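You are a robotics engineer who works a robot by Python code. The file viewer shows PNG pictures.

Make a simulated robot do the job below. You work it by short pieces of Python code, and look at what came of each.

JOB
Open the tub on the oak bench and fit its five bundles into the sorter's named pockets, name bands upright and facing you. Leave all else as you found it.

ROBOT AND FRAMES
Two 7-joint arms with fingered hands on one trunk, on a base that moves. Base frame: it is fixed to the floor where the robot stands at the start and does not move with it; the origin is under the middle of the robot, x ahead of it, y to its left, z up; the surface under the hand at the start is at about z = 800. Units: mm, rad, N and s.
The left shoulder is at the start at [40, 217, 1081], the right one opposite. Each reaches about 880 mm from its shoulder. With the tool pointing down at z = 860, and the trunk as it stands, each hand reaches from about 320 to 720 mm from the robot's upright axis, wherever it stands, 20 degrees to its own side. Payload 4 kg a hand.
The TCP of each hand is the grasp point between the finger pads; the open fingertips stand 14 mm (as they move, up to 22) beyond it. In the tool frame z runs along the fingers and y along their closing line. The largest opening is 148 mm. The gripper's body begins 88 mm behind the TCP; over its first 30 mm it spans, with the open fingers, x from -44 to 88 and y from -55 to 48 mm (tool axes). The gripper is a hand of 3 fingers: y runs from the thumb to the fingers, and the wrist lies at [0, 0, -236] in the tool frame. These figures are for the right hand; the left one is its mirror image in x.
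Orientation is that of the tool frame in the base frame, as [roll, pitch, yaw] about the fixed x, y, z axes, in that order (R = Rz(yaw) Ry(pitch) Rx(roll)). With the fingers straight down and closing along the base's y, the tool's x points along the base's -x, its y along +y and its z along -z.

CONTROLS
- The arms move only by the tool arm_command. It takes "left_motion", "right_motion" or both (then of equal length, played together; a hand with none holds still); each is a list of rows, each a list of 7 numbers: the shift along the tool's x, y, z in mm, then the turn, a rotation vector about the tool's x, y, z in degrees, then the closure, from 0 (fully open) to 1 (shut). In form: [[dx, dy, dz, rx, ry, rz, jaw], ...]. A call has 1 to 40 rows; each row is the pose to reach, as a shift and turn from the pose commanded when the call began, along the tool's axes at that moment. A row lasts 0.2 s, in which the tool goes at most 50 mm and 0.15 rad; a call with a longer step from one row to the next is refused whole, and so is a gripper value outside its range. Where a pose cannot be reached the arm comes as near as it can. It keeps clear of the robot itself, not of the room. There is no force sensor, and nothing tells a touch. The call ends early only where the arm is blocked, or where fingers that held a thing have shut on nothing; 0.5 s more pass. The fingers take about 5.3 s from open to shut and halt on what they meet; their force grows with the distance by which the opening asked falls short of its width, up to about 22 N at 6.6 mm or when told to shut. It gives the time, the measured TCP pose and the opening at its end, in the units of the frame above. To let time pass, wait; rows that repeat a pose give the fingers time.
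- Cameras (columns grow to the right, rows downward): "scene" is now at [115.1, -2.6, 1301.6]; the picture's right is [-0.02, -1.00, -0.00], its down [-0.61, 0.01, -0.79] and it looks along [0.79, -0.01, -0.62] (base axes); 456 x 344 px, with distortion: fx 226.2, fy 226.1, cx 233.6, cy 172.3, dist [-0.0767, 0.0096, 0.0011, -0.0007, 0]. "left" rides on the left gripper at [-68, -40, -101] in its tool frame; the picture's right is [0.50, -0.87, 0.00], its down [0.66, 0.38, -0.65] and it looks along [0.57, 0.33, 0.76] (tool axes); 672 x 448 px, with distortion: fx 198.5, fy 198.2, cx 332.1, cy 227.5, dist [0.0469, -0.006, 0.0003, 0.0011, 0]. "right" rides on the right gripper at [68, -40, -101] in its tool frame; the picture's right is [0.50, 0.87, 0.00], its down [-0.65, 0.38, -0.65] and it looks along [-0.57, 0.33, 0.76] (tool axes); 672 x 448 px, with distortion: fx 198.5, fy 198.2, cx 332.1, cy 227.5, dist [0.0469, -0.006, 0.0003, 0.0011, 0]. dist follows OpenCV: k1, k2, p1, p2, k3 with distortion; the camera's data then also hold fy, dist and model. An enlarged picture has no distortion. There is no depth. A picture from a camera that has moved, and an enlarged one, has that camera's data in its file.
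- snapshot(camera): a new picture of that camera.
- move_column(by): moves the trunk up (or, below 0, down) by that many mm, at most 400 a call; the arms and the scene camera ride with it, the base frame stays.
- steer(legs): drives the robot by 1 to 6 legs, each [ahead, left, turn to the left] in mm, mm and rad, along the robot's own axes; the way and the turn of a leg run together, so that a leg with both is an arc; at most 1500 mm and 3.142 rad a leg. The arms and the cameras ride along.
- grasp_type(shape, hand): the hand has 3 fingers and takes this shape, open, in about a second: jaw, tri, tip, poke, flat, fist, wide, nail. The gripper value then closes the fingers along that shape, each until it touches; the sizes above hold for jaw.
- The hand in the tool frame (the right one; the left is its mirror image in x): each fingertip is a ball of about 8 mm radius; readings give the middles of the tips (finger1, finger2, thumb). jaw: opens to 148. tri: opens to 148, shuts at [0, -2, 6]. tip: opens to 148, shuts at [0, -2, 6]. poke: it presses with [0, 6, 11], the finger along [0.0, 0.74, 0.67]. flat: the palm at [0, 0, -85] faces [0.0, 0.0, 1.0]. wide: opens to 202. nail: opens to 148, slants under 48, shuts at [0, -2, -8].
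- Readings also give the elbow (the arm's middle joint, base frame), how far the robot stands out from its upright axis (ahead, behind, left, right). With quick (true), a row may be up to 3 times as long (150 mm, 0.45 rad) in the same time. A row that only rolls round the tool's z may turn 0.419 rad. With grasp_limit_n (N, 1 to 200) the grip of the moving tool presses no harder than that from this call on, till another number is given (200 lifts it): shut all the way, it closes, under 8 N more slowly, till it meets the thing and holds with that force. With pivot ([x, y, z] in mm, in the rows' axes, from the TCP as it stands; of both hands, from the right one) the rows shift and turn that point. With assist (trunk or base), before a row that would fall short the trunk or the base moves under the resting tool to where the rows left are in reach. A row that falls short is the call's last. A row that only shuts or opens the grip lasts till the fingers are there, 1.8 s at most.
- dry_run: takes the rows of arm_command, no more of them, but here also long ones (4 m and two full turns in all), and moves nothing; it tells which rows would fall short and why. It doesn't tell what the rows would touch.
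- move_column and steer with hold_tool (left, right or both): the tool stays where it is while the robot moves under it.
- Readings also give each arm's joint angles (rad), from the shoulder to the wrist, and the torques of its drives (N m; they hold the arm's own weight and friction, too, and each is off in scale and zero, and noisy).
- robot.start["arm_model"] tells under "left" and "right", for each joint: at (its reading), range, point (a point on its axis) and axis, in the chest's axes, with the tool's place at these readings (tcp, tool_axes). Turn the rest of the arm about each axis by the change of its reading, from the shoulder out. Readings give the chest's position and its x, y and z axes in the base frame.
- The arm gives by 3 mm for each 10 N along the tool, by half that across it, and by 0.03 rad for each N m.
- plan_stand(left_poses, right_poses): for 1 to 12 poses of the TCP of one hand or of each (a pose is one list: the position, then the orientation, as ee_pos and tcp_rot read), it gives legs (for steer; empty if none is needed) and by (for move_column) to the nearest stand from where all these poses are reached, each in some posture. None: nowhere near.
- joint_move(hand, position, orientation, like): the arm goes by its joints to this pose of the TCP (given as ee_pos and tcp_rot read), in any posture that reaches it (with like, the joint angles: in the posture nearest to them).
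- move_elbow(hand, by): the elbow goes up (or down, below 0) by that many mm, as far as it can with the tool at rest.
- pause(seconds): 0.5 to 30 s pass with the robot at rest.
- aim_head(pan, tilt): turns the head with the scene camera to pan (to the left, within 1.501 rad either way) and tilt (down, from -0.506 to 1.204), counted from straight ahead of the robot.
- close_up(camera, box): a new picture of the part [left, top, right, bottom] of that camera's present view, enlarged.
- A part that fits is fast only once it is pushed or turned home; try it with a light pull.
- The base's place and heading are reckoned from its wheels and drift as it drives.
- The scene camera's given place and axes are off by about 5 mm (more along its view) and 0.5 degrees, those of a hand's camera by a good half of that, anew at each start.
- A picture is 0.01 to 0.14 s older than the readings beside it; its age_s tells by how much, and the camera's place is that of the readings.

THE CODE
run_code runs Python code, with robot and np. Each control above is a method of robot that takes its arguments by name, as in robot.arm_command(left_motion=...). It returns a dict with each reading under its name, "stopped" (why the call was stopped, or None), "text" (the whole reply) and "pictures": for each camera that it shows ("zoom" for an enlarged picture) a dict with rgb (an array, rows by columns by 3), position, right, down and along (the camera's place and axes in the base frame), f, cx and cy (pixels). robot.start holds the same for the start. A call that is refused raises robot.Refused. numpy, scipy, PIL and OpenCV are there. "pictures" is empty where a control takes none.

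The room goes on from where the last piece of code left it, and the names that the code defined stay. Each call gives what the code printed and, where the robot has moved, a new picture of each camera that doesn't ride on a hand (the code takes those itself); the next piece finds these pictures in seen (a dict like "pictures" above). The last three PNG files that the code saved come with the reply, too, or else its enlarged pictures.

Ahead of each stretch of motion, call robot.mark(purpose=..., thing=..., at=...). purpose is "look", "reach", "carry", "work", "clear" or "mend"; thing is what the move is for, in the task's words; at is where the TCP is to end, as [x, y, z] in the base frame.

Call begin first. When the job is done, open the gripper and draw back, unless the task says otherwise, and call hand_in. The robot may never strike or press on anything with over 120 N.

Request:
begin()

```text
The code runs in /workdir/runs/start0.
time_s: 0.0
left_ee_pos: [544.1, 124.4, 989.2]
left_tcp_rot: [3.141, -0.002, 3.141]
left_finger_gap: 148.2
left_shape: jaw
left_fingertips: [[-70.9, 41.3, 6.6], [71.1, 41.5, 6.1], [-0.5, -81.4, 7.1]]
left_joint angles: [1.943, 0.428, -1.716, 1.428, -1.901, 1.995, -1.243]
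left_joint torques: [19.35, -1.04, 7.11, -1.18, -0.1, 0.11, 0.05]
left_elbow: [362.4, 342.2, 1203.0]
right_ee_pos: [366.7, -264.5, 1009.9]
right_tcp_rot: [-3.142, -0.003, 3.14]
right_finger_gap: 147.7
right_shape: jaw
right_fingertips: [[71.1, 40.5, 6.2], [-71.2, 40.5, 5.5], [0.2, -82.5, 6.3]]
right_joint angles: [1.784, 0.967, -1.216, 2.152, -2.149, 2.506, 1.864]
right_joint torques: [13.59, -1.85, 5.25, -2.42, 0.0, 0.17, -0.04]
right_elbow: [264.7, -501.7, 1139.1]
trunk travel left (down, up): [-250.0, 255.0]
robot x, y, heading: [-1.8, 1.7, 0.001]
stands out: [639.0, 276.0, 412.0, 573.0]
chest position: [4.9, -1.0, 1080.8]
chest axes: [[1.0, 0.0, -0.0045], [0.0, 1.0, 0.0008], [0.0045, -0.0008, 1.0]]
head pan, tilt: [-0.017, 0.658]
at 0 s; pictures: scene
```

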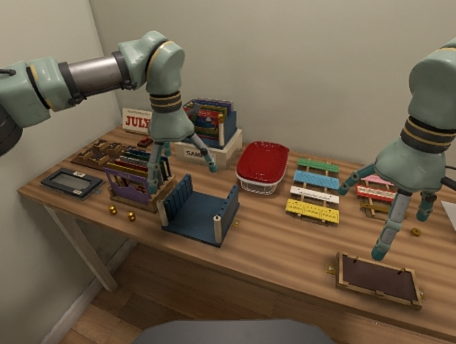

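```python
from PIL import Image
import json
s=robot.start
print(s.keys())
print(s['arm_model'])
def sv(p,name,scale=1):
    im=Image.fromarray(np.asarray(p['rgb']).astype(np.uint8))
    if scale!=1: im=im.resize((int(im.width*scale),int(im.height*scale)),Image.LANCZOS)
    im.save(name)
def zoom(cam,box,name):
    r=robot.close_up(camera=cam,box=box)
    p=r['pictures']['zoom']
    sv(p,name)
    return p
r=robot.snapshot(camera='scene'); P0=r['pictures']['scene']; sv(P0,'a.png',3)
print({k:v for k,v in P0.items() if k!='rgb'})
Z1=zoom('scene',[150,90,310,250],'b.png')
print(Z1['rgb'].shape,{k:v for k,v in Z1.items() if k!='rgb'})
Z2=zoom('scene',[170,90,250,170],'c.png')
```

```text
dict_keys(['stopped', 'text', 'time_s', 'left_ee_pos', 'left_tcp_rot', 'left_finger_gap', 'left_shape', 'left_fingertips', 'left_joint angles', 'left_joint torques', 'left_elbow', 'right_ee_pos', 'right_tcp_rot', 'right_finger_gap', 'right_shape', 'right_fingertips', 'right_joint angles', 'right_joint torques', 'right_elbow', 'trunk travel left (down, up)', 'robot x, y, heading', 'stands out', 'chest position', 'chest axes', 'head pan, tilt', 'pictures', 'arm_model'])
{'left': {'at': [1.94342, 0.42691, -1.71636, 1.42838, -1.90031, 1.99561, -1.24285], 'range': [[-1.15192, 2.96706], [-0.40143, 2.56563], [-2.56563, 2.56563], [0.03491, 2.51327], [-2.86234, 2.86234], [-2.86234, 2.86234], [-3.00197, 3.00197]], 'point': [[35.2, 147.3, 0.9], [35.2, 217.4, 0.8], [127.9, 262.8, 37.5], [357.3, 341.7, 123.6], [429.6, 283.8, 139.2], [533.4, 126.5, 151.2], [533.9, 126.5, 96.2]], 'axis': [[0.0, -1.0, 0.0008], [-0.3681, 0.0007, 0.9298], [-0.8463, -0.4143, -0.3348], [0.3084, 0.1313, -0.9422], [-0.55, 0.8327, -0.0639], [0.2744, 0.8204, 0.5016], [-0.0079, 0.0009, 1.0]], 'slides': [False, False, False, False,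 False, False, False], 'tcp': [535.3, 126.3, -84.4], 'tool_axes': [[-1.0, -0.0007, -0.0079], [-0.0007, 1.0, -0.0009], [0.0079, -0.0009, -1.0]]}, 'right': {'at': [1.78425, 0.96621, -1.2158, 2.15164, -2.14937, 2.50699, 1.86419], 'range': [[-1.15192, 2.96706], [-0.40143, 2.56563], [-2.56563, 2.56563], [0.03491, 2.51327], [-2.86234, 2.86234], [-2.86234, 2.86234], [-3.00197, 3.00197]], 'point': [[35.2, -145.5, 1.1], [35.2, -215.7, 1.2], [96.0, -305.8, 14.7], [258.2, -500.1, 61.5], [306.7, -432.2, 104.5], [356.2, -262.7, 171.5], [356.7, -262.8, 116.5]], 'axis': [[0.0, -1.0, 0.0008], [0.2162, -0.0008, -0.9763], [0.5549, -0.8227, 0.1235], [-0.4819, -0.1969, 0.8538], [0.2624, 0.8973, 0.355], [-0.2467, 0.8285, -0.5028], [0.0078, -0.0008, -1.0]], 'slides': [False, False, False, False, False, False, False], 'tcp': [358.1, -262.9, -64.1], 'tool_axes': [[-1.0, -0.0003, -0.0078], [-0.0003, 1.0, -0.0008], [0.0078, -0.0008, -1.0]]}}
{'position': array([ 115.1,   -2.6, 1301.6]), 'right': array([-1.710e-02, -9.999e-01, -7.000e-04]), 'down': array([-0.615 ,  0.0111, -0.7884]), 'along': array([ 0.7883, -0.013 , -0.6151]), 'f': 226.2, 'cx': 233.6, 'cy': 172.3, 'fy': 226.1, 'dist': array([-0.0767,  0.0096,  0.0011, -0.0007,  0.    ]), 'model': 'radial', 'age_s': 0.032}
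(347, 456, 3) {'position': array([ 115.1,   -2.6, 1301.6]), 'right': array([-1.710e-02, -9.999e-01, -7.000e-04]), 'down': array([-0.615 ,  0.0111, -0.7884]), 'along': array([ 0.7883, -0.013 , -0.6151]), 'f': 480.5, 'cx': 235.6, 'cy': 178.8, 'age_s': 0.032}
at 0 s; pictures: a.png, b.png, c.png
```

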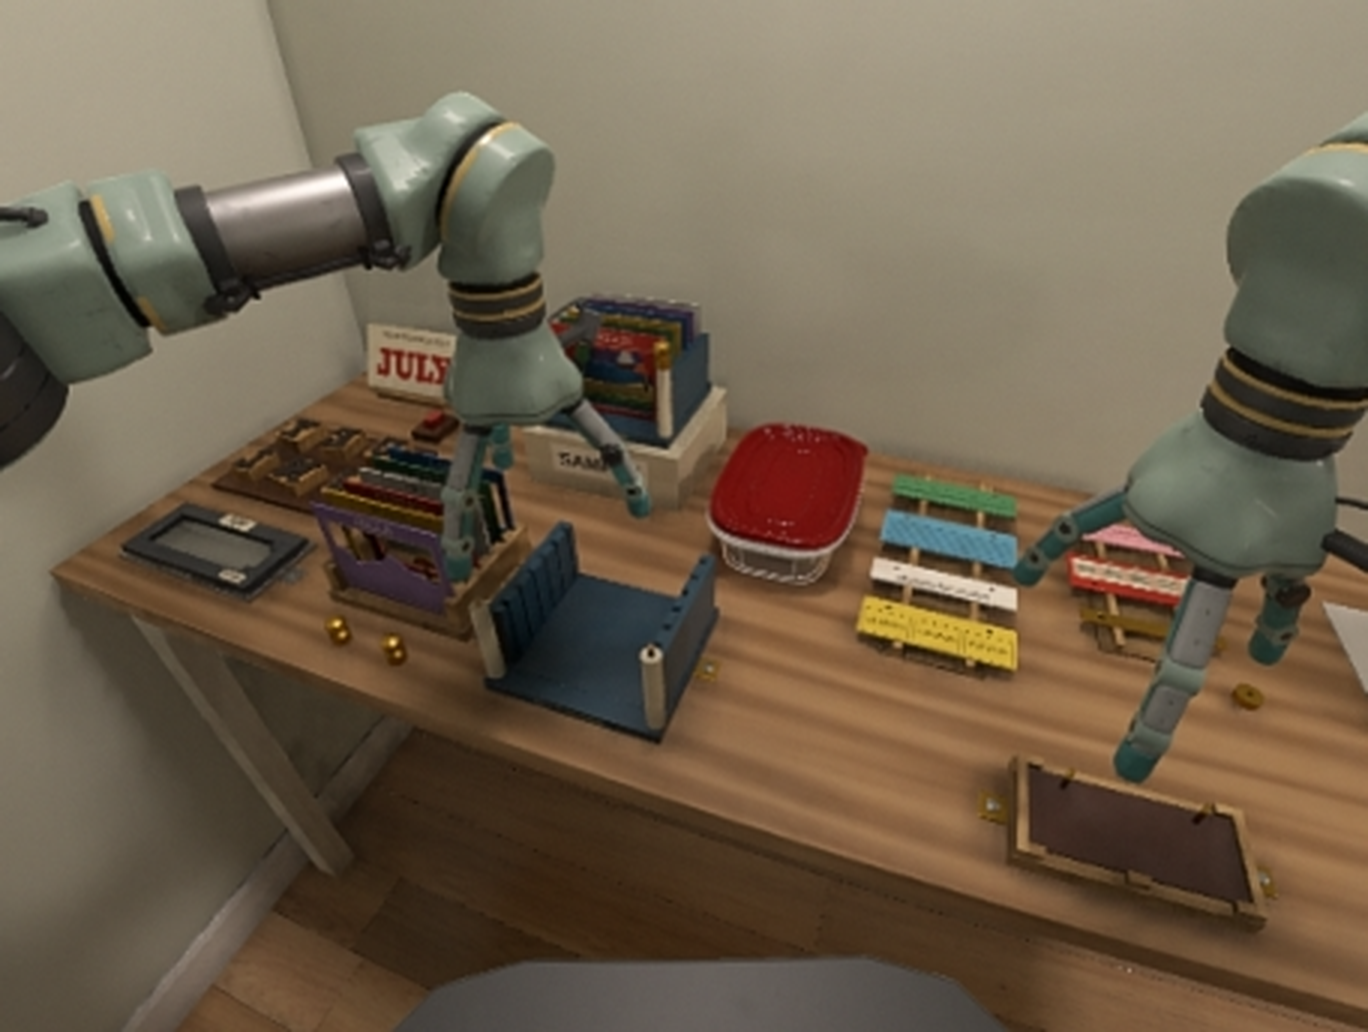

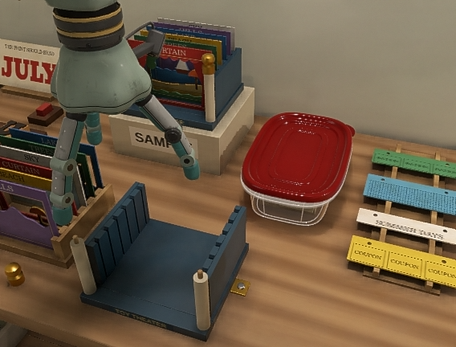

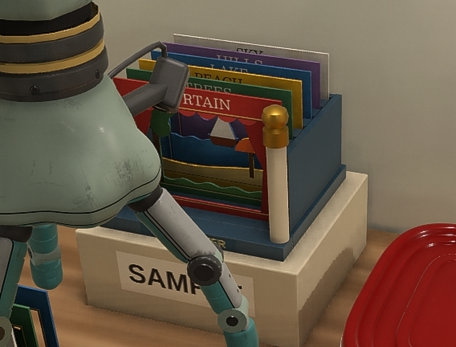

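```python
robot.mark(purpose='look',thing='tub and sorter',at=[366.7,-264.5,1009.9])
r=robot.aim_head(pan=-1.1,tilt=0.5)
print(r['text'])
r=robot.snapshot(camera='scene'); P1=r['pictures']['scene']; sv(P1,'a.png',3)
r=robot.snapshot(camera='right'); PR=r['pictures']['right']; sv(PR,'b.png',2)
r=robot.snapshot(camera='left'); PL=r['pictures']['left']; sv(PL,'c.png',2)
```

```text
time_s: 1.7
left_ee_pos: [544.4, 124.6, 989.0]
left_tcp_rot: [3.14, -0.002, 3.141]
left_finger_gap: 148.2
left_shape: jaw
left_fingertips: [[-70.9, 41.3, 6.6], [71.1, 41.5, 6.1], [-0.5, -81.4, 7.1]]
left_joint angles: [1.943, 0.426, -1.717, 1.426, -1.901, 1.997, -1.246]
left_joint torques: [19.47, -1.2, 7.29, -0.82, -0.05, 0.05, 0.06]
left_elbow: [362.9, 340.5, 1201.5]
right_ee_pos: [367.0, -264.4, 1009.5]
right_tcp_rot: [3.14, -0.003, 3.14]
right_finger_gap: 147.7
right_shape: jaw
right_fingertips: [[71.1, 40.5, 6.2], [-71.2, 40.5, 5.5], [0.2, -82.5, 6.3]]
right_joint angles: [1.782, 0.965, -1.216, 2.15, -2.149, 2.506, 1.864]
right_joint torques: [13.65, -1.98, 5.34, -2.45, 0.0, 0.22, -0.03]
right_elbow: [264.4, -501.1, 1140.5]
trunk travel left (down, up): [-250.0, 255.0]
robot x, y, heading: [-1.8, 1.7, 0.001]
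stands out: [639.0, 276.0, 411.0, 573.0]
chest position: [4.9, -1.0, 1080.8]
chest axes: [[1.0, 0.0, -0.0045], [0.0, 1.0, 0.0009], [0.0045, -0.0009, 1.0]]
head pan, tilt: [-1.101, 0.499]
at 2 s; pictures: scene, a.png, b.png, c.png
```

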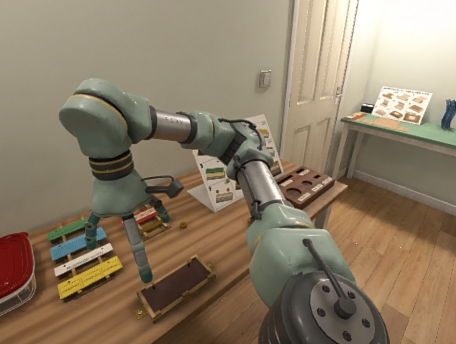

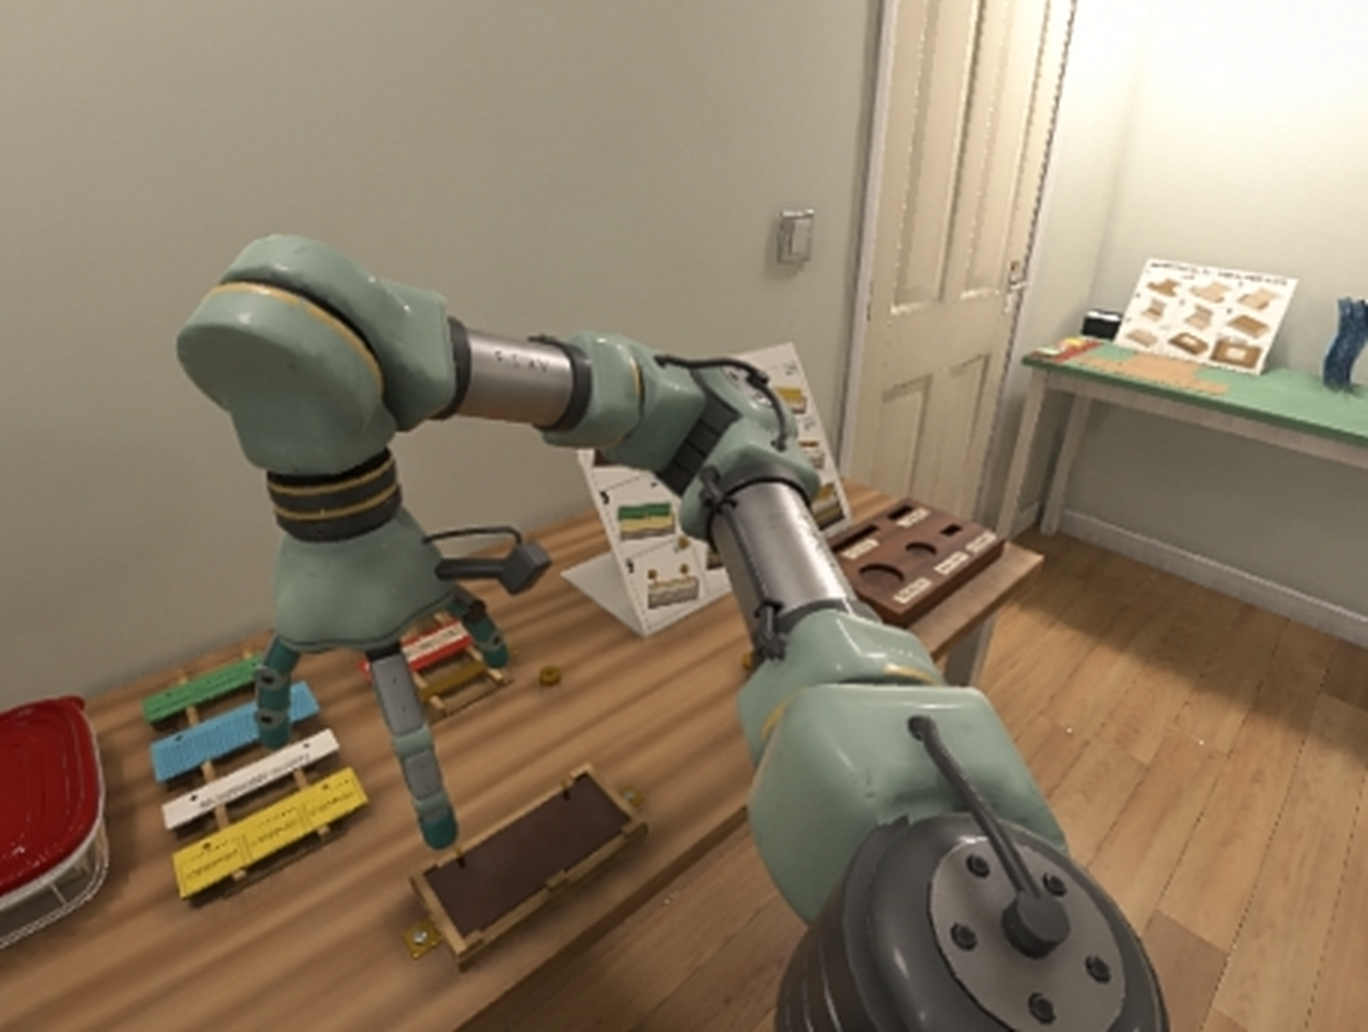

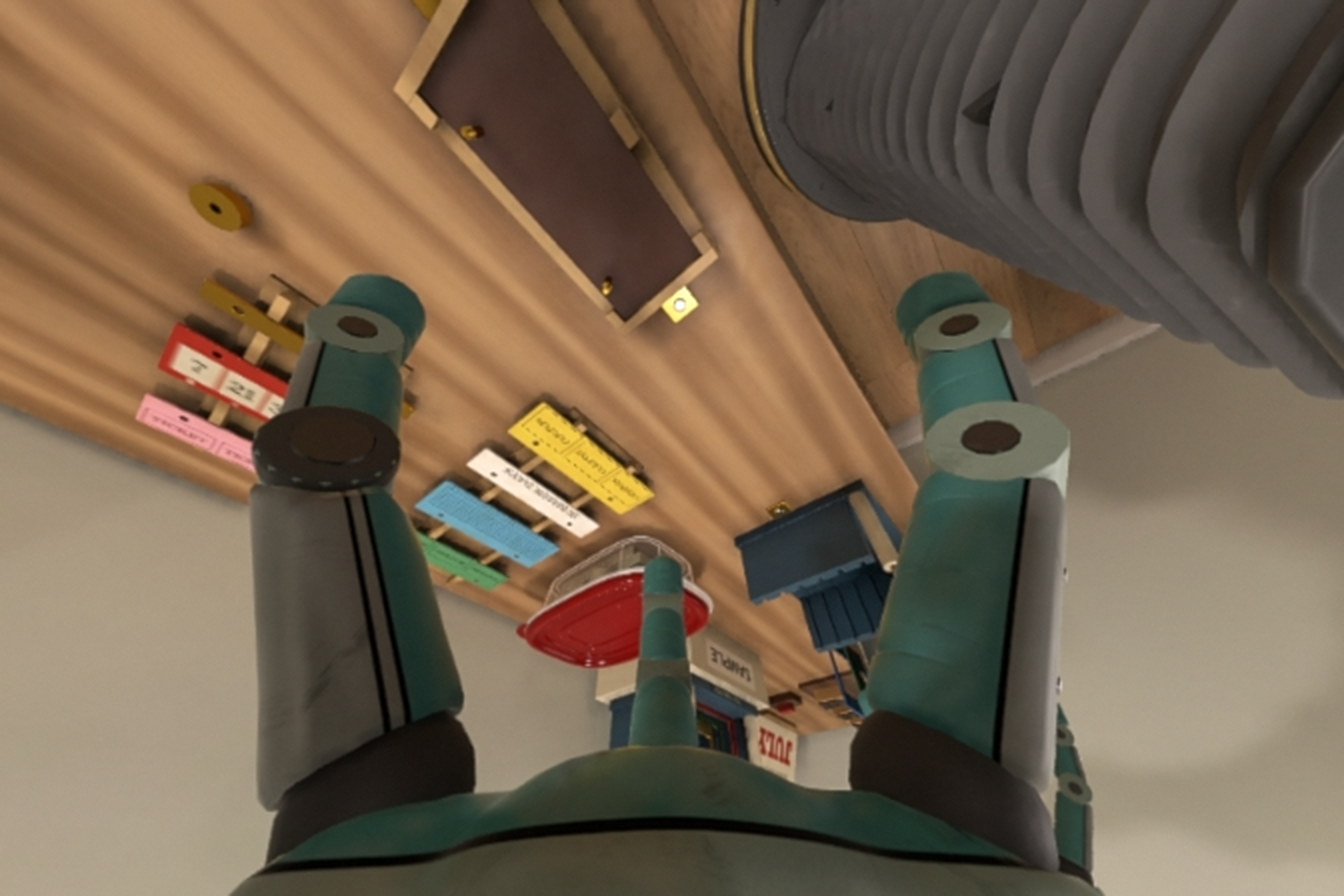

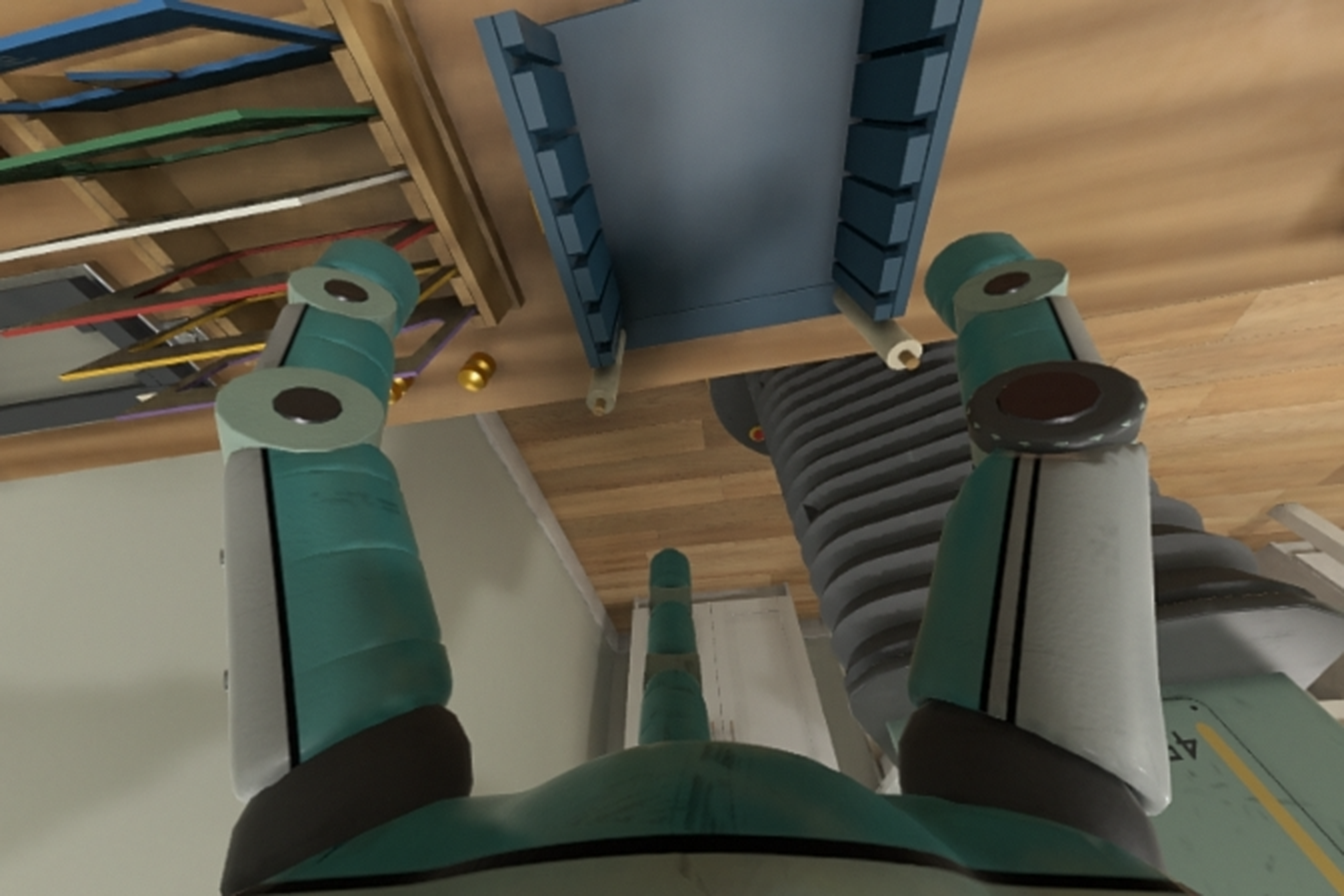

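```python
Z3=zoom('scene',[270,155,346,212],'a.png'); sv(Z3,'a.png',2)
Z4=zoom('right',[250,255,365,340],'b.png'); sv(Z4,'b.png',2)
Z5=zoom('scene',[0,220,110,320],'c.png'); sv(Z5,'c.png',2)
```

```text
at 2 s; pictures: a.png, b.png, c.png
```

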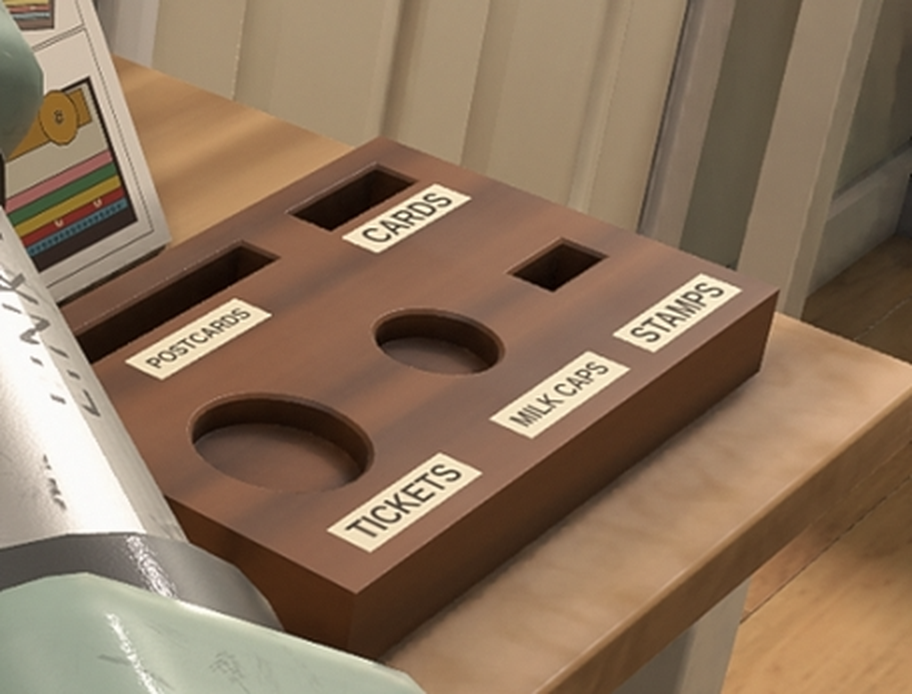

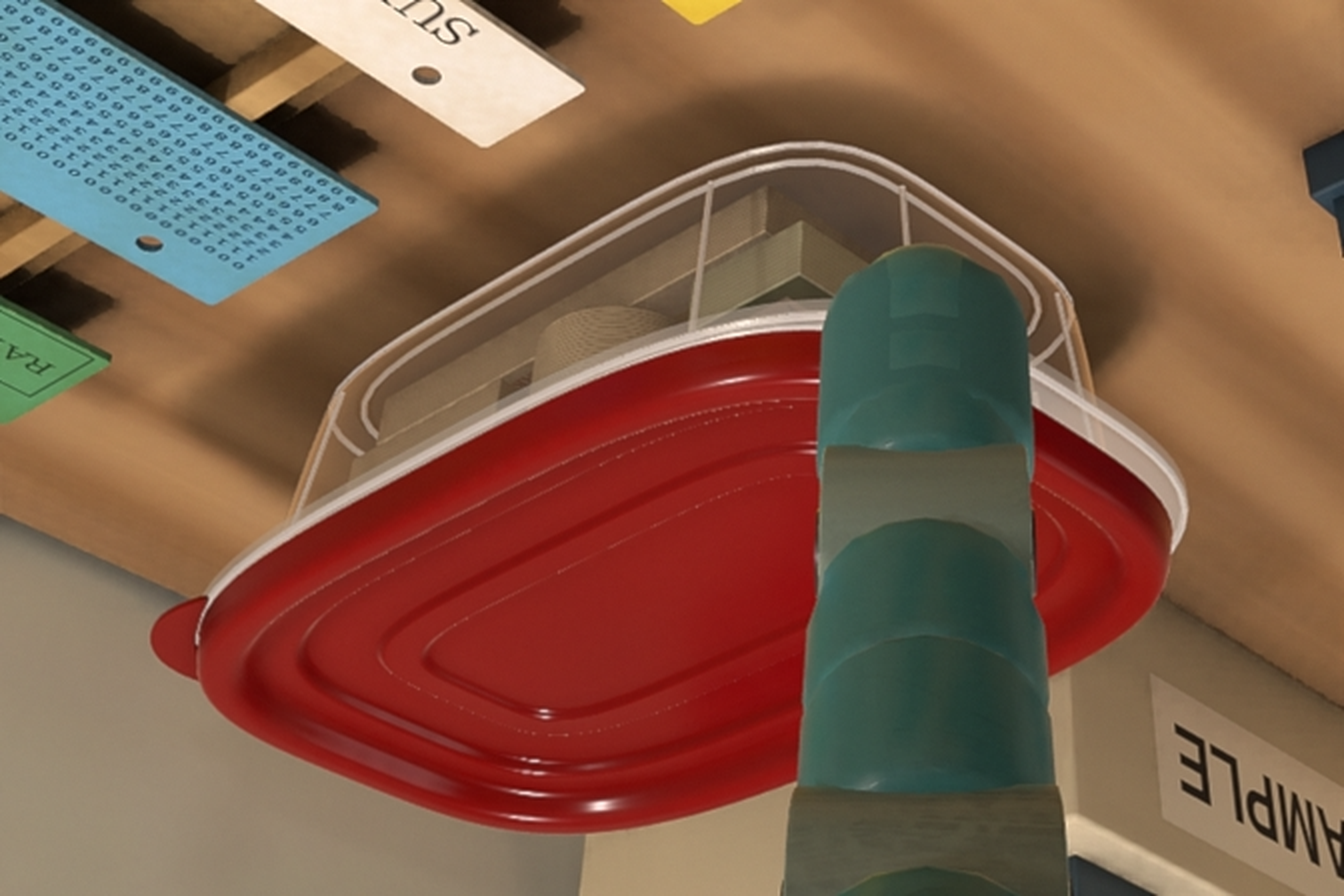

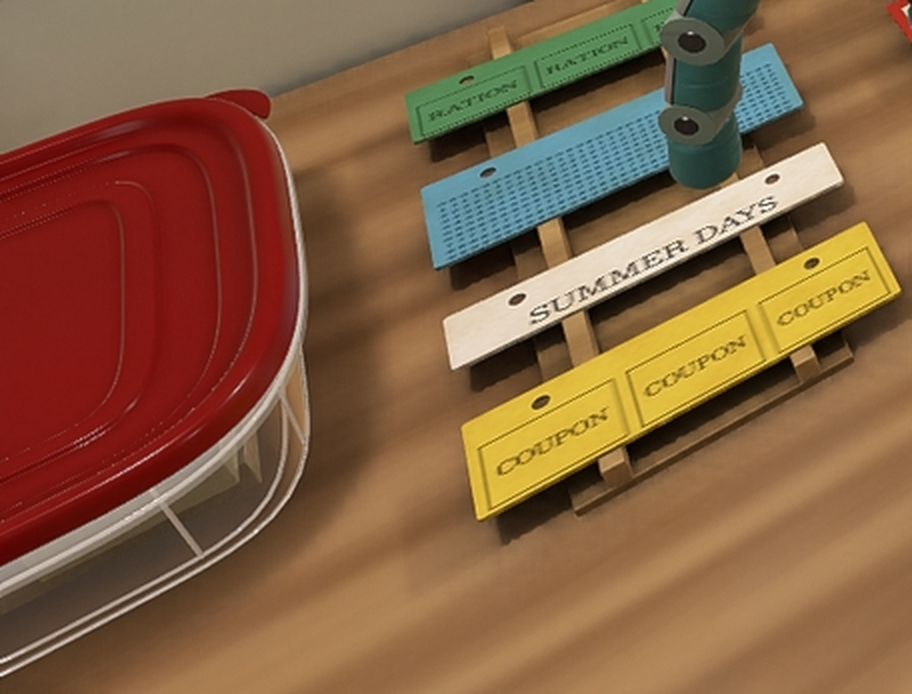

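```python
import cv2
from scipy.spatial.transform import Rotation as Rot, Slerp
np.set_printoptions(precision=1,suppress=True)
def K_(p): return np.array([[p['f'],0,p['cx']],[0,p.get('fy',p['f']),p['cy']],[0,0,1.]])
def D_(p): return np.array(p['dist'],float) if p.get('dist') is not None else np.zeros(5)
def Rc(p): return np.array([p['right'],p['down'],p['along']],float).T
def ray(p,u,v):
    x=cv2.undistortPointsIter(np.array([[[u,v]]],float),K_(p),D_(p),None,None,(3,100,1e-9))[0,0]
    d=Rc(p)@np.array([x[0],x[1],1.]); return np.array(p['position'],float),d/np.linalg.norm(d)
def onz(p,u,v,z,s=1):
    o,d=ray(p,(u+.5)/s-.5,(v+.5)/s-.5); return o+d*(z-o[2])/d[2]
def proj(p,X):
    X=np.atleast_2d(np.array(X,float)); c=(X-np.array(p['position']))@Rc(p)
    return cv2.projectPoints(c,np.zeros(3),np.zeros(3),K_(p),D_(p))[0][:,0]
def tri(*obs):
    A=np.zeros((3,3));b=np.zeros(3);L=[]
    for ob in obs:
        p,u,v=ob[:3]; s=ob[3] if len(ob)>3 else 1
        o,d=ray(p,(u+.5)/s-.5,(v+.5)/s-.5);M=np.eye(3)-np.outer(d,d);A+=M;b+=M@o;L.append((M,o))
    X=np.linalg.solve(A,b);return X,[round(float(np.linalg.norm(M@(X-o))),1) for M,o in L]
def ortho(p,z,xr,yr,res=1.0):
    xs=np.arange(xr[1],xr[0],-res); ys=np.arange(yr[1],yr[0],-res)
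    X,Y=np.meshgrid(xs,ys,indexing='ij'); P=np.stack([X.ravel(),Y.ravel(),np.full(X.size,z)],1)
    uv=proj(p,P).astype(np.float32); c=(P-np.array(p['position']))@Rc(p)
    uv[(c[:,2]<=1)|(np.hypot(c[:,0],c[:,1])>2.3*c[:,2])]=-10
    uv=uv.reshape(X.shape+(2,))
    return cv2.remap(np.asarray(p['rgb']).astype(np.uint8),uv[...,0],uv[...,1],cv2.INTER_CUBIC)
print('tab tip',tri((Z4,151,637,2),(Z5,268,97,2)))
print('blue hole',tri((Z4,149,243,2),(Z5,487,173,2)))
print('white hole',tri((Z4,426,75,2),(Z5,517,299,2)))
print('screw',tri((PR,680,304,2),(P1,421,938,3),(P0,991,807,3)))
for n,uv in dict(c1=(356,592),c2=(779,290),c3=(385,138),tick=(281,442),milk=(438,341),st=(557,265)).items():
    print(n,onz(Z3,*uv,835,2))
print(onz(Z3,759,372,800,2),onz(Z3,908,362,800,2),onz(Z3,545,690,800,2))
for uv in [(55,572),(600,770),(1360,990),(865,452),(1080,495),(365,378)]:
    print(uv,onz(P0,*uv,800,3))
o=np.maximum(ortho(P0,800,(-300,1100),(-1100,900),2),0)
o1=ortho(P1,800,(-300,1100),(-1100,900),2)
o[:,600:]=o1[:,600:]
Image.fromarray(o).save('a.png')
```

```text
tab tip (array([ 787. , -217.5,  882.4]), [6.1, 6.1])
blue hole (array([ 722.3, -253.2,  830.7]), [4.9, 4.9])
white hole (array([ 642.5, -220.9,  827. ]), [4.8, 4.8])
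screw (array([ 386.2, -237.5,  797.7]), [4.8, 2.9, 2.5])
c1 [ 147.8 -765.4  835. ]
c2 [   51.1 -1018.3   835. ]
c3 [  204.2 -1075.6   835. ]
tick [ 187.9 -836.4  835. ]
milk [ 154.3 -925.2  835. ]
st [  125.8 -1000.3   835. ]
[   50.7 -1018.4   800. ] [    2.  -1051.3   800. ] [  90.8 -791.2  800. ]
(55, 572) [670.5 741.6 800. ]
(600, 770) [423.3  76.  800. ]
(1360, 990) [ 234.5 -448.1  800. ]
(865, 452) [ 902.  -241.2  800. ]
(1080, 495) [ 797.7 -501.9  800. ]
(365, 378) [1152.4  547.9  800. ]
at 2 s; pictures: a.png
```

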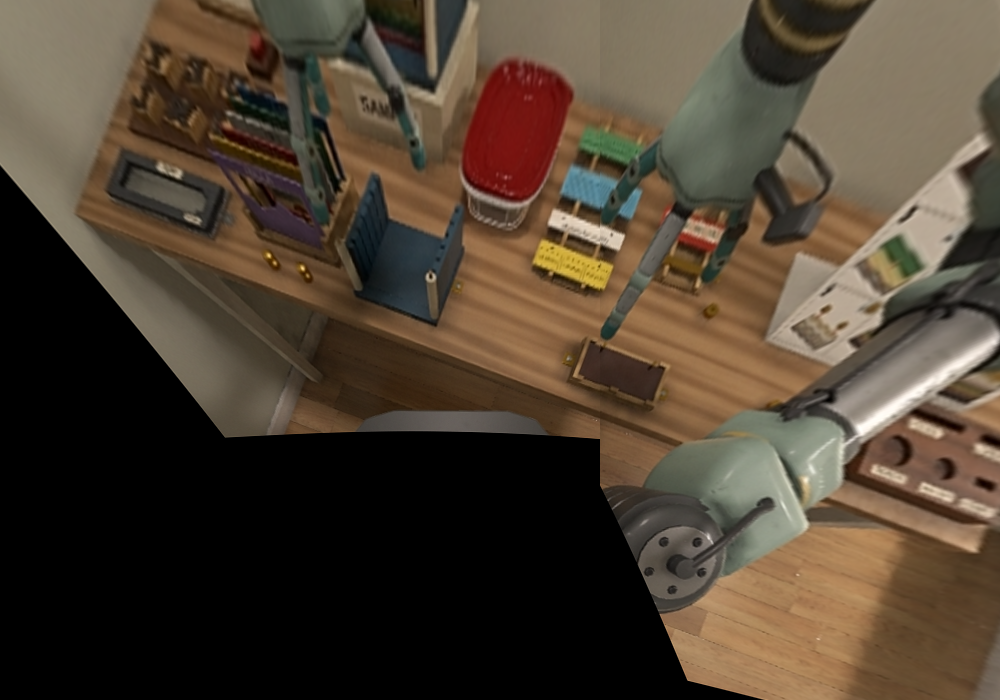

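```python
robot.mark(purpose='look',thing='tub',at=[366.7,-264.5,1009.9])
r=robot.aim_head(pan=-0.25,tilt=0.62)
r=robot.snapshot(camera='scene'); P2=r['pictures']['scene']
print(proj(P2,[[730,-130,850],[787,-217,882]]))
c=proj(P2,[730,-130,850])[0]
Z6=zoom('scene',[int(c[0]-45),int(c[1]-34),int(c[0]+45),int(c[1]+34)],'a.png'); sv(Z6,'a.png',3)
Z7=zoom('right',[250,290,306,328],'b.png'); sv(Z7,'b.png',2)
print(proj(PL,[[730,-130,850],[787,-217,882]]))
```

```text
[[218.8 173.6]
 [239.  153.9]]
[[  -7970.    20533.8]
 [  52531.9 -107732.8]]
at 3 s; pictures: scene, a.png, b.png
```

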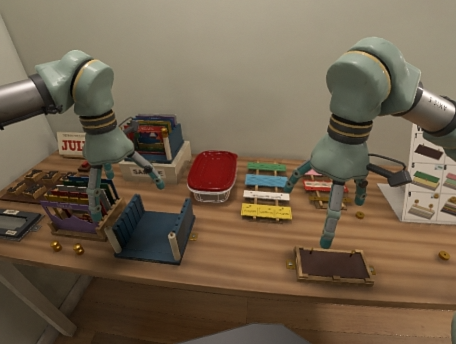

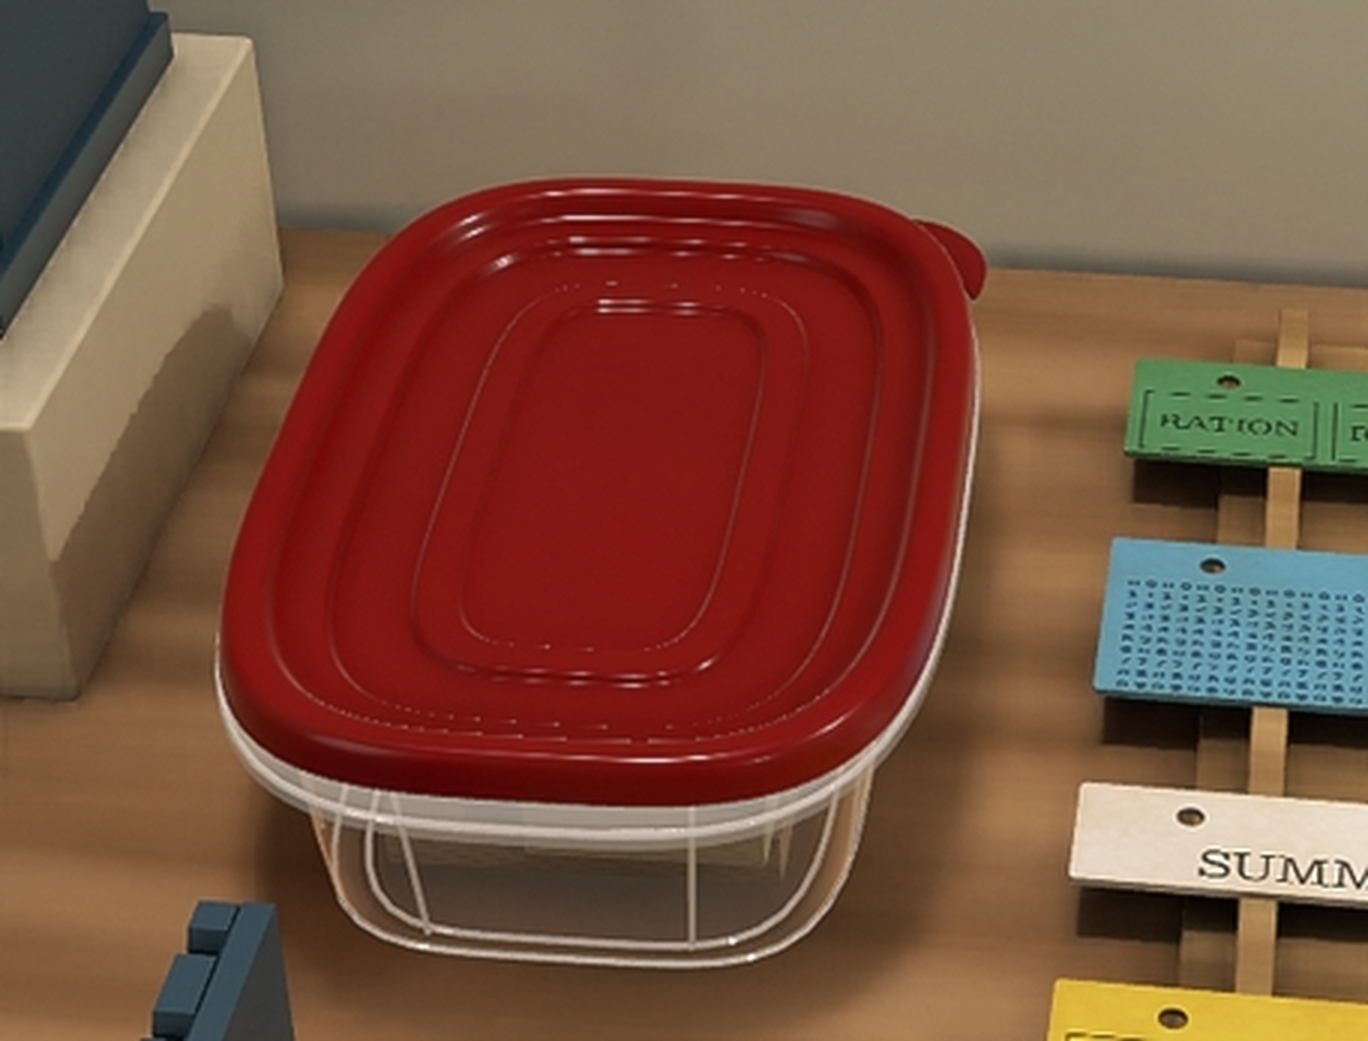

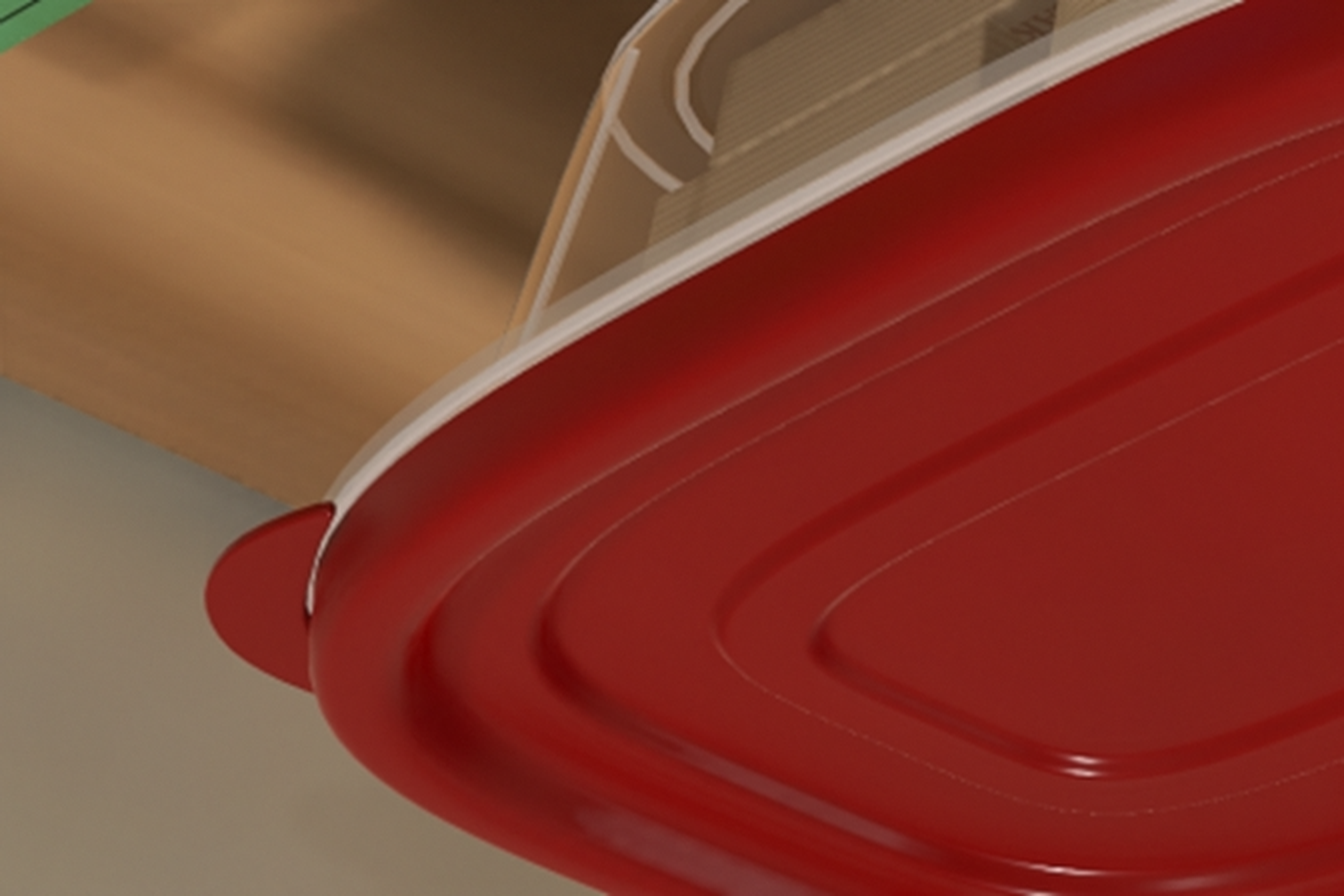

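```python
from PIL import ImageDraw
TH=np.radians(-20.4); RB=Rot.from_euler('z',TH).as_matrix()
def toB(X): return np.array(X,float)@RB
def frB(X): return np.array(X,float)@RB.T
def orthoB(p,z,ur,vr,res=1.0,grid=50):
    xs=np.arange(ur[1],ur[0],-res); ys=np.arange(vr[1],vr[0],-res)
    X,Y=np.meshgrid(xs,ys,indexing='ij'); P=frB(np.stack([X.ravel(),Y.ravel(),np.full(X.size,z)],1))
    uv=proj(p,P).astype(np.float32); c=(P-np.array(p['position']))@Rc(p)
    uv[(c[:,2]<=1)|(np.hypot(c[:,0],c[:,1])>2.3*c[:,2])]=-10
    uv=uv.reshape(X.shape+(2,))
    im=Image.fromarray(cv2.remap(np.asarray(p['rgb']).astype(np.uint8),uv[...,0],uv[...,1],cv2.INTER_CUBIC))
    if grid:
        d=ImageDraw.Draw(im,'RGBA')
        for u in range(int(np.ceil(ur[0]/grid))*grid,int(ur[1])+1,grid):
            y=(ur[1]-u)/res; d.line([(0,y),(im.width,y)],fill=(0,255,255,70)); d.text((2,y),str(u),fill=(255,255,0,255))
        for v in range(int(np.ceil(vr[0]/grid))*grid,int(vr[1])+1,grid):
            x=(vr[1]-v)/res; d.line([(x,0),(x,im.height)],fill=(0,255,255,70)); d.text((x+2,12),str(v),fill=(255,255,0,255))
    return im
def side(*ims):
    W=sum(i.width for i in ims);H=max(i.height for i in ims);o=Image.new('RGB',(W,H));x=0
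    for i in ims:o.paste(i,(x,0));x+=i.width
    return o
for n,o in dict(tabroot=((Z6,973,298,3),(Z7,332,503,2)),blue=((Z6,1212,566,3),(Z4,149,243,2)),white=((Z6,1190,816,3),(Z4,426,75,2)),gc=((Z6,1136,360,3),(Z4,108,362,2))).items():
    X,e=tri(*o);print(n,toB(X),e)
side(orthoB(Z6,872,(560,960),(-20,280),0.5),orthoB(Z4,872,(560,960),(-20,280),0.5)).save('a.png')
side(orthoB(Z6,800,(560,960),(-20,280),0.5),orthoB(Z4,800,(560,960),(-20,280),0.5)).save('b.png')
orthoB(P2,800,(300,1000),(-700,600),1,100).save('c.png')
```

```text
tabroot [807.3  77.1 873. ] [5.3, 5.3]
blue [769.4  16.9 826.6] [5.8, 5.8]
white [681.8  19.1 823.7] [5.5, 5.5]
gc [820.3  38.9 836.9] [5.3, 5.3]
at 3 s; pictures: a.png, b.png, c.png
```

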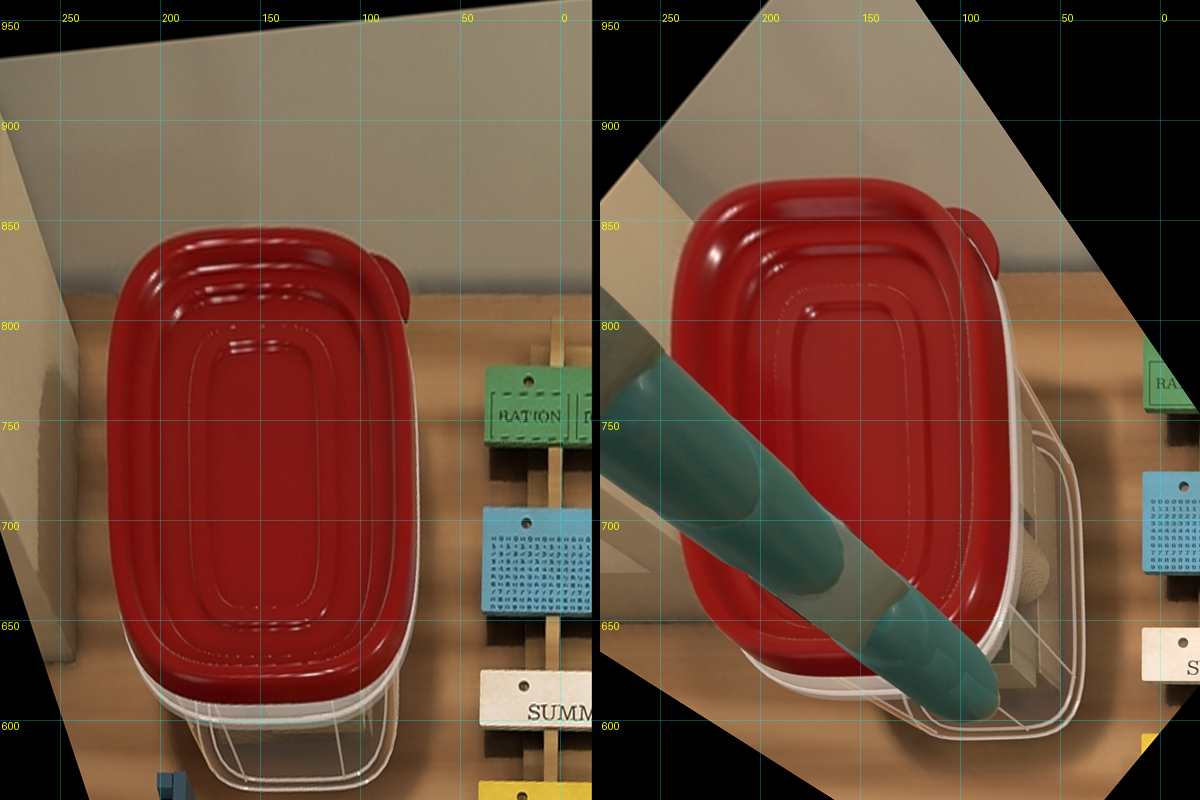

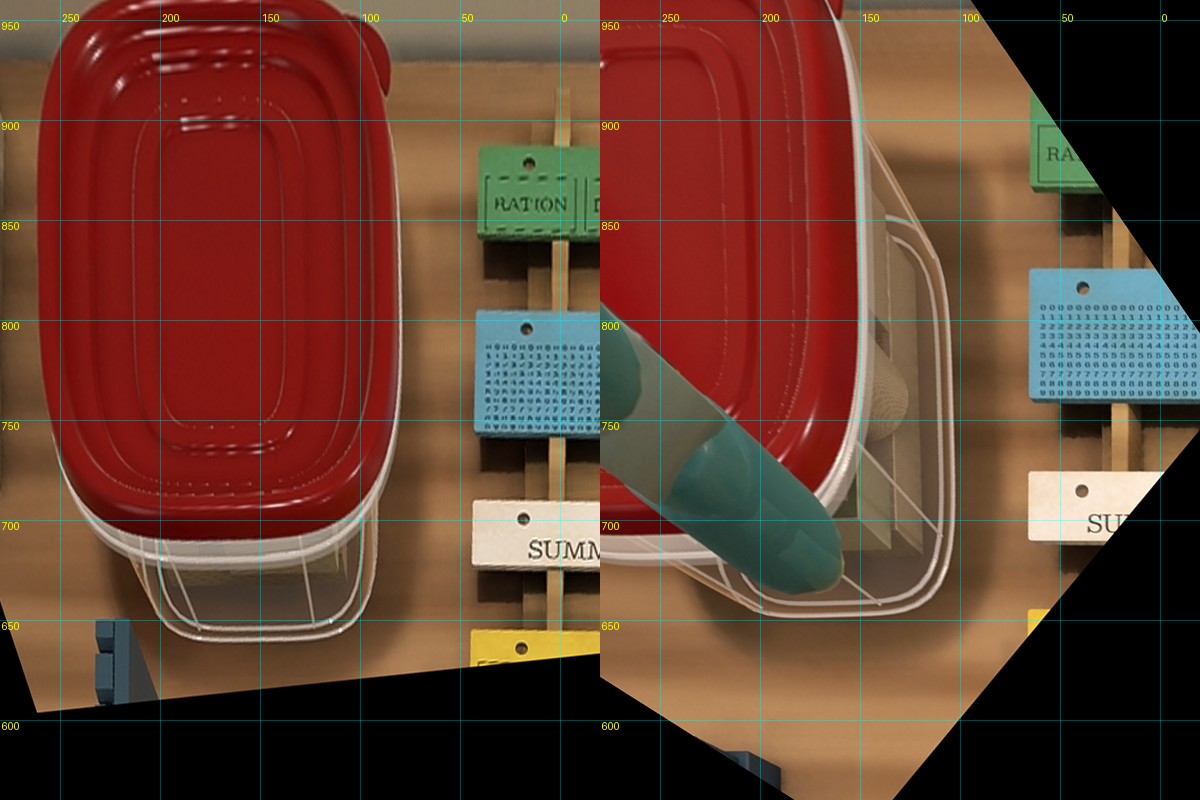

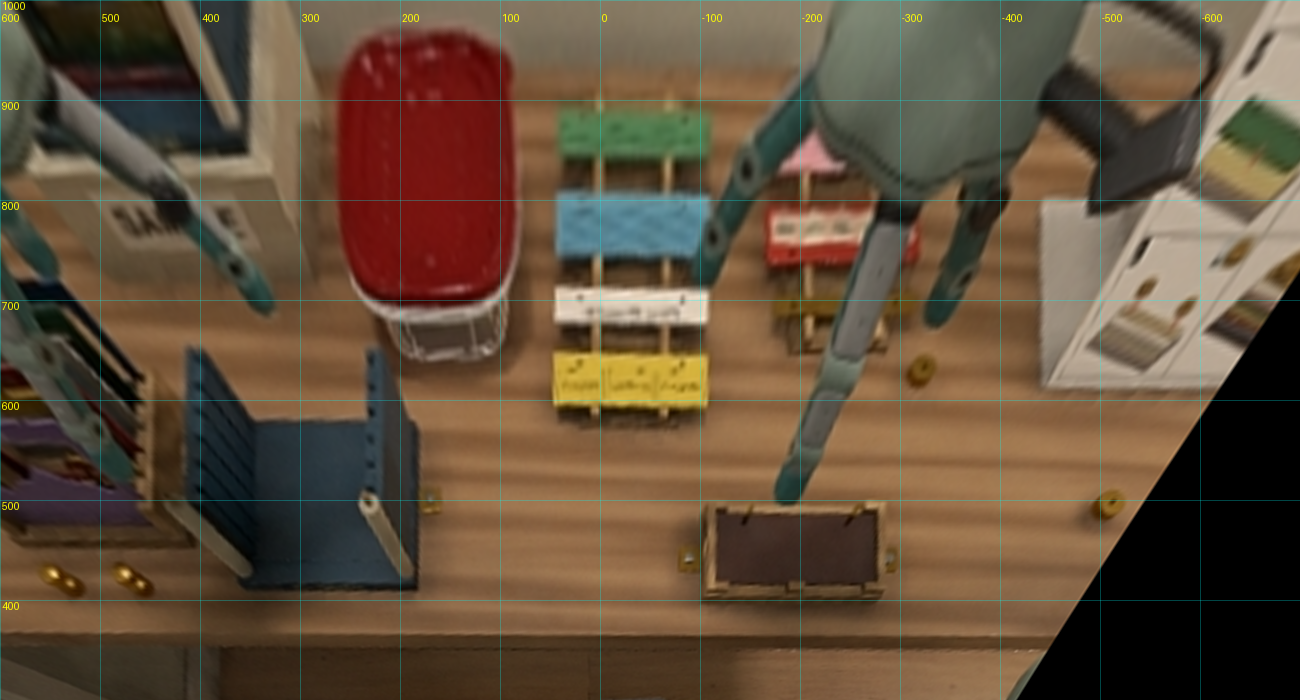

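```python
ZL=zoom('scene',[70,120,180,230],'a.png'); sv(ZL,'a.png',3)
ZR=zoom('scene',[275,125,415,255],'b.png'); sv(ZR,'b.png',3)
# silhouettes of the column in the hand cameras
for uv in [(912,220),(1040,275),(1180,340),(1330,398)]:
    o,d=ray(PR,uv[0]/2,uv[1]/2); n=np.array([d[1],-d[0]]);n/=np.linalg.norm(n)
    t=-(o[:2]@d[:2])/(d[:2]@d[:2]); print('R',n,n@o[:2],(o+t*d)[2])
for uv in [(750,385),(800,540),(850,710),(1160,490),(1340,610)]:
    o,d=ray(PL,uv[0]/2,uv[1]/2); n=np.array([d[1],-d[0]]);n/=np.linalg.norm(n)
    t=-(o[:2]@d[:2])/(d[:2]@d[:2]); print('L',n,n@o[:2],(o+t*d)[2])
for z in (1000,1100,1150): print([onz(P0,u,v,z,3) for u,v in [(440,990),(530,961),(870,958),(960,985)]])
ZC=zoom('left',[380,150,672,448],'c.png'); sv(ZC,'c.png',1)
```

```text
R [1.  0.2] 237.91786007573126 494.0842917793706
R [1.  0.2] 237.54944813891905 732.1876442282476
R [1.  0.2] 240.35325599900733 861.1880277583335
R [1.  0.2] 237.9890000844052 932.331439245608
L [0.1 1. ] 165.5114556792786 165.55560651305257
L [0.1 1. ] 163.1015537307791 671.2967580183074
L [0.1 1. ] 169.17554841690995 919.5161126124218
L [-0.5  0.9] -221.26856945320105 794.6692284568892
L [-0.5  0.9] -228.25910270254806 924.0701770267679
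[array([ 203. ,   98.6, 1000. ]), array([ 213.9,   64.8, 1000. ]), array([ 212.6,  -71.9, 1000. ]), array([ 201.1, -105.6, 1000. ])]
[array([ 173.9,   65. , 1100. ]), array([ 181.2,   42.5, 1100. ]), array([ 180.3,  -48.9, 1100. ]), array([ 172.6,  -71.5, 1100. ])]
[array([ 159.3,   48.3, 1150. ]), array([ 164.8,   31.3, 1150. ]), array([ 164.1,  -37.4, 1150. ]), array([ 158.3,  -54.4, 1150. ])]
at 3 s; pictures: a.png, b.png, c.png
```

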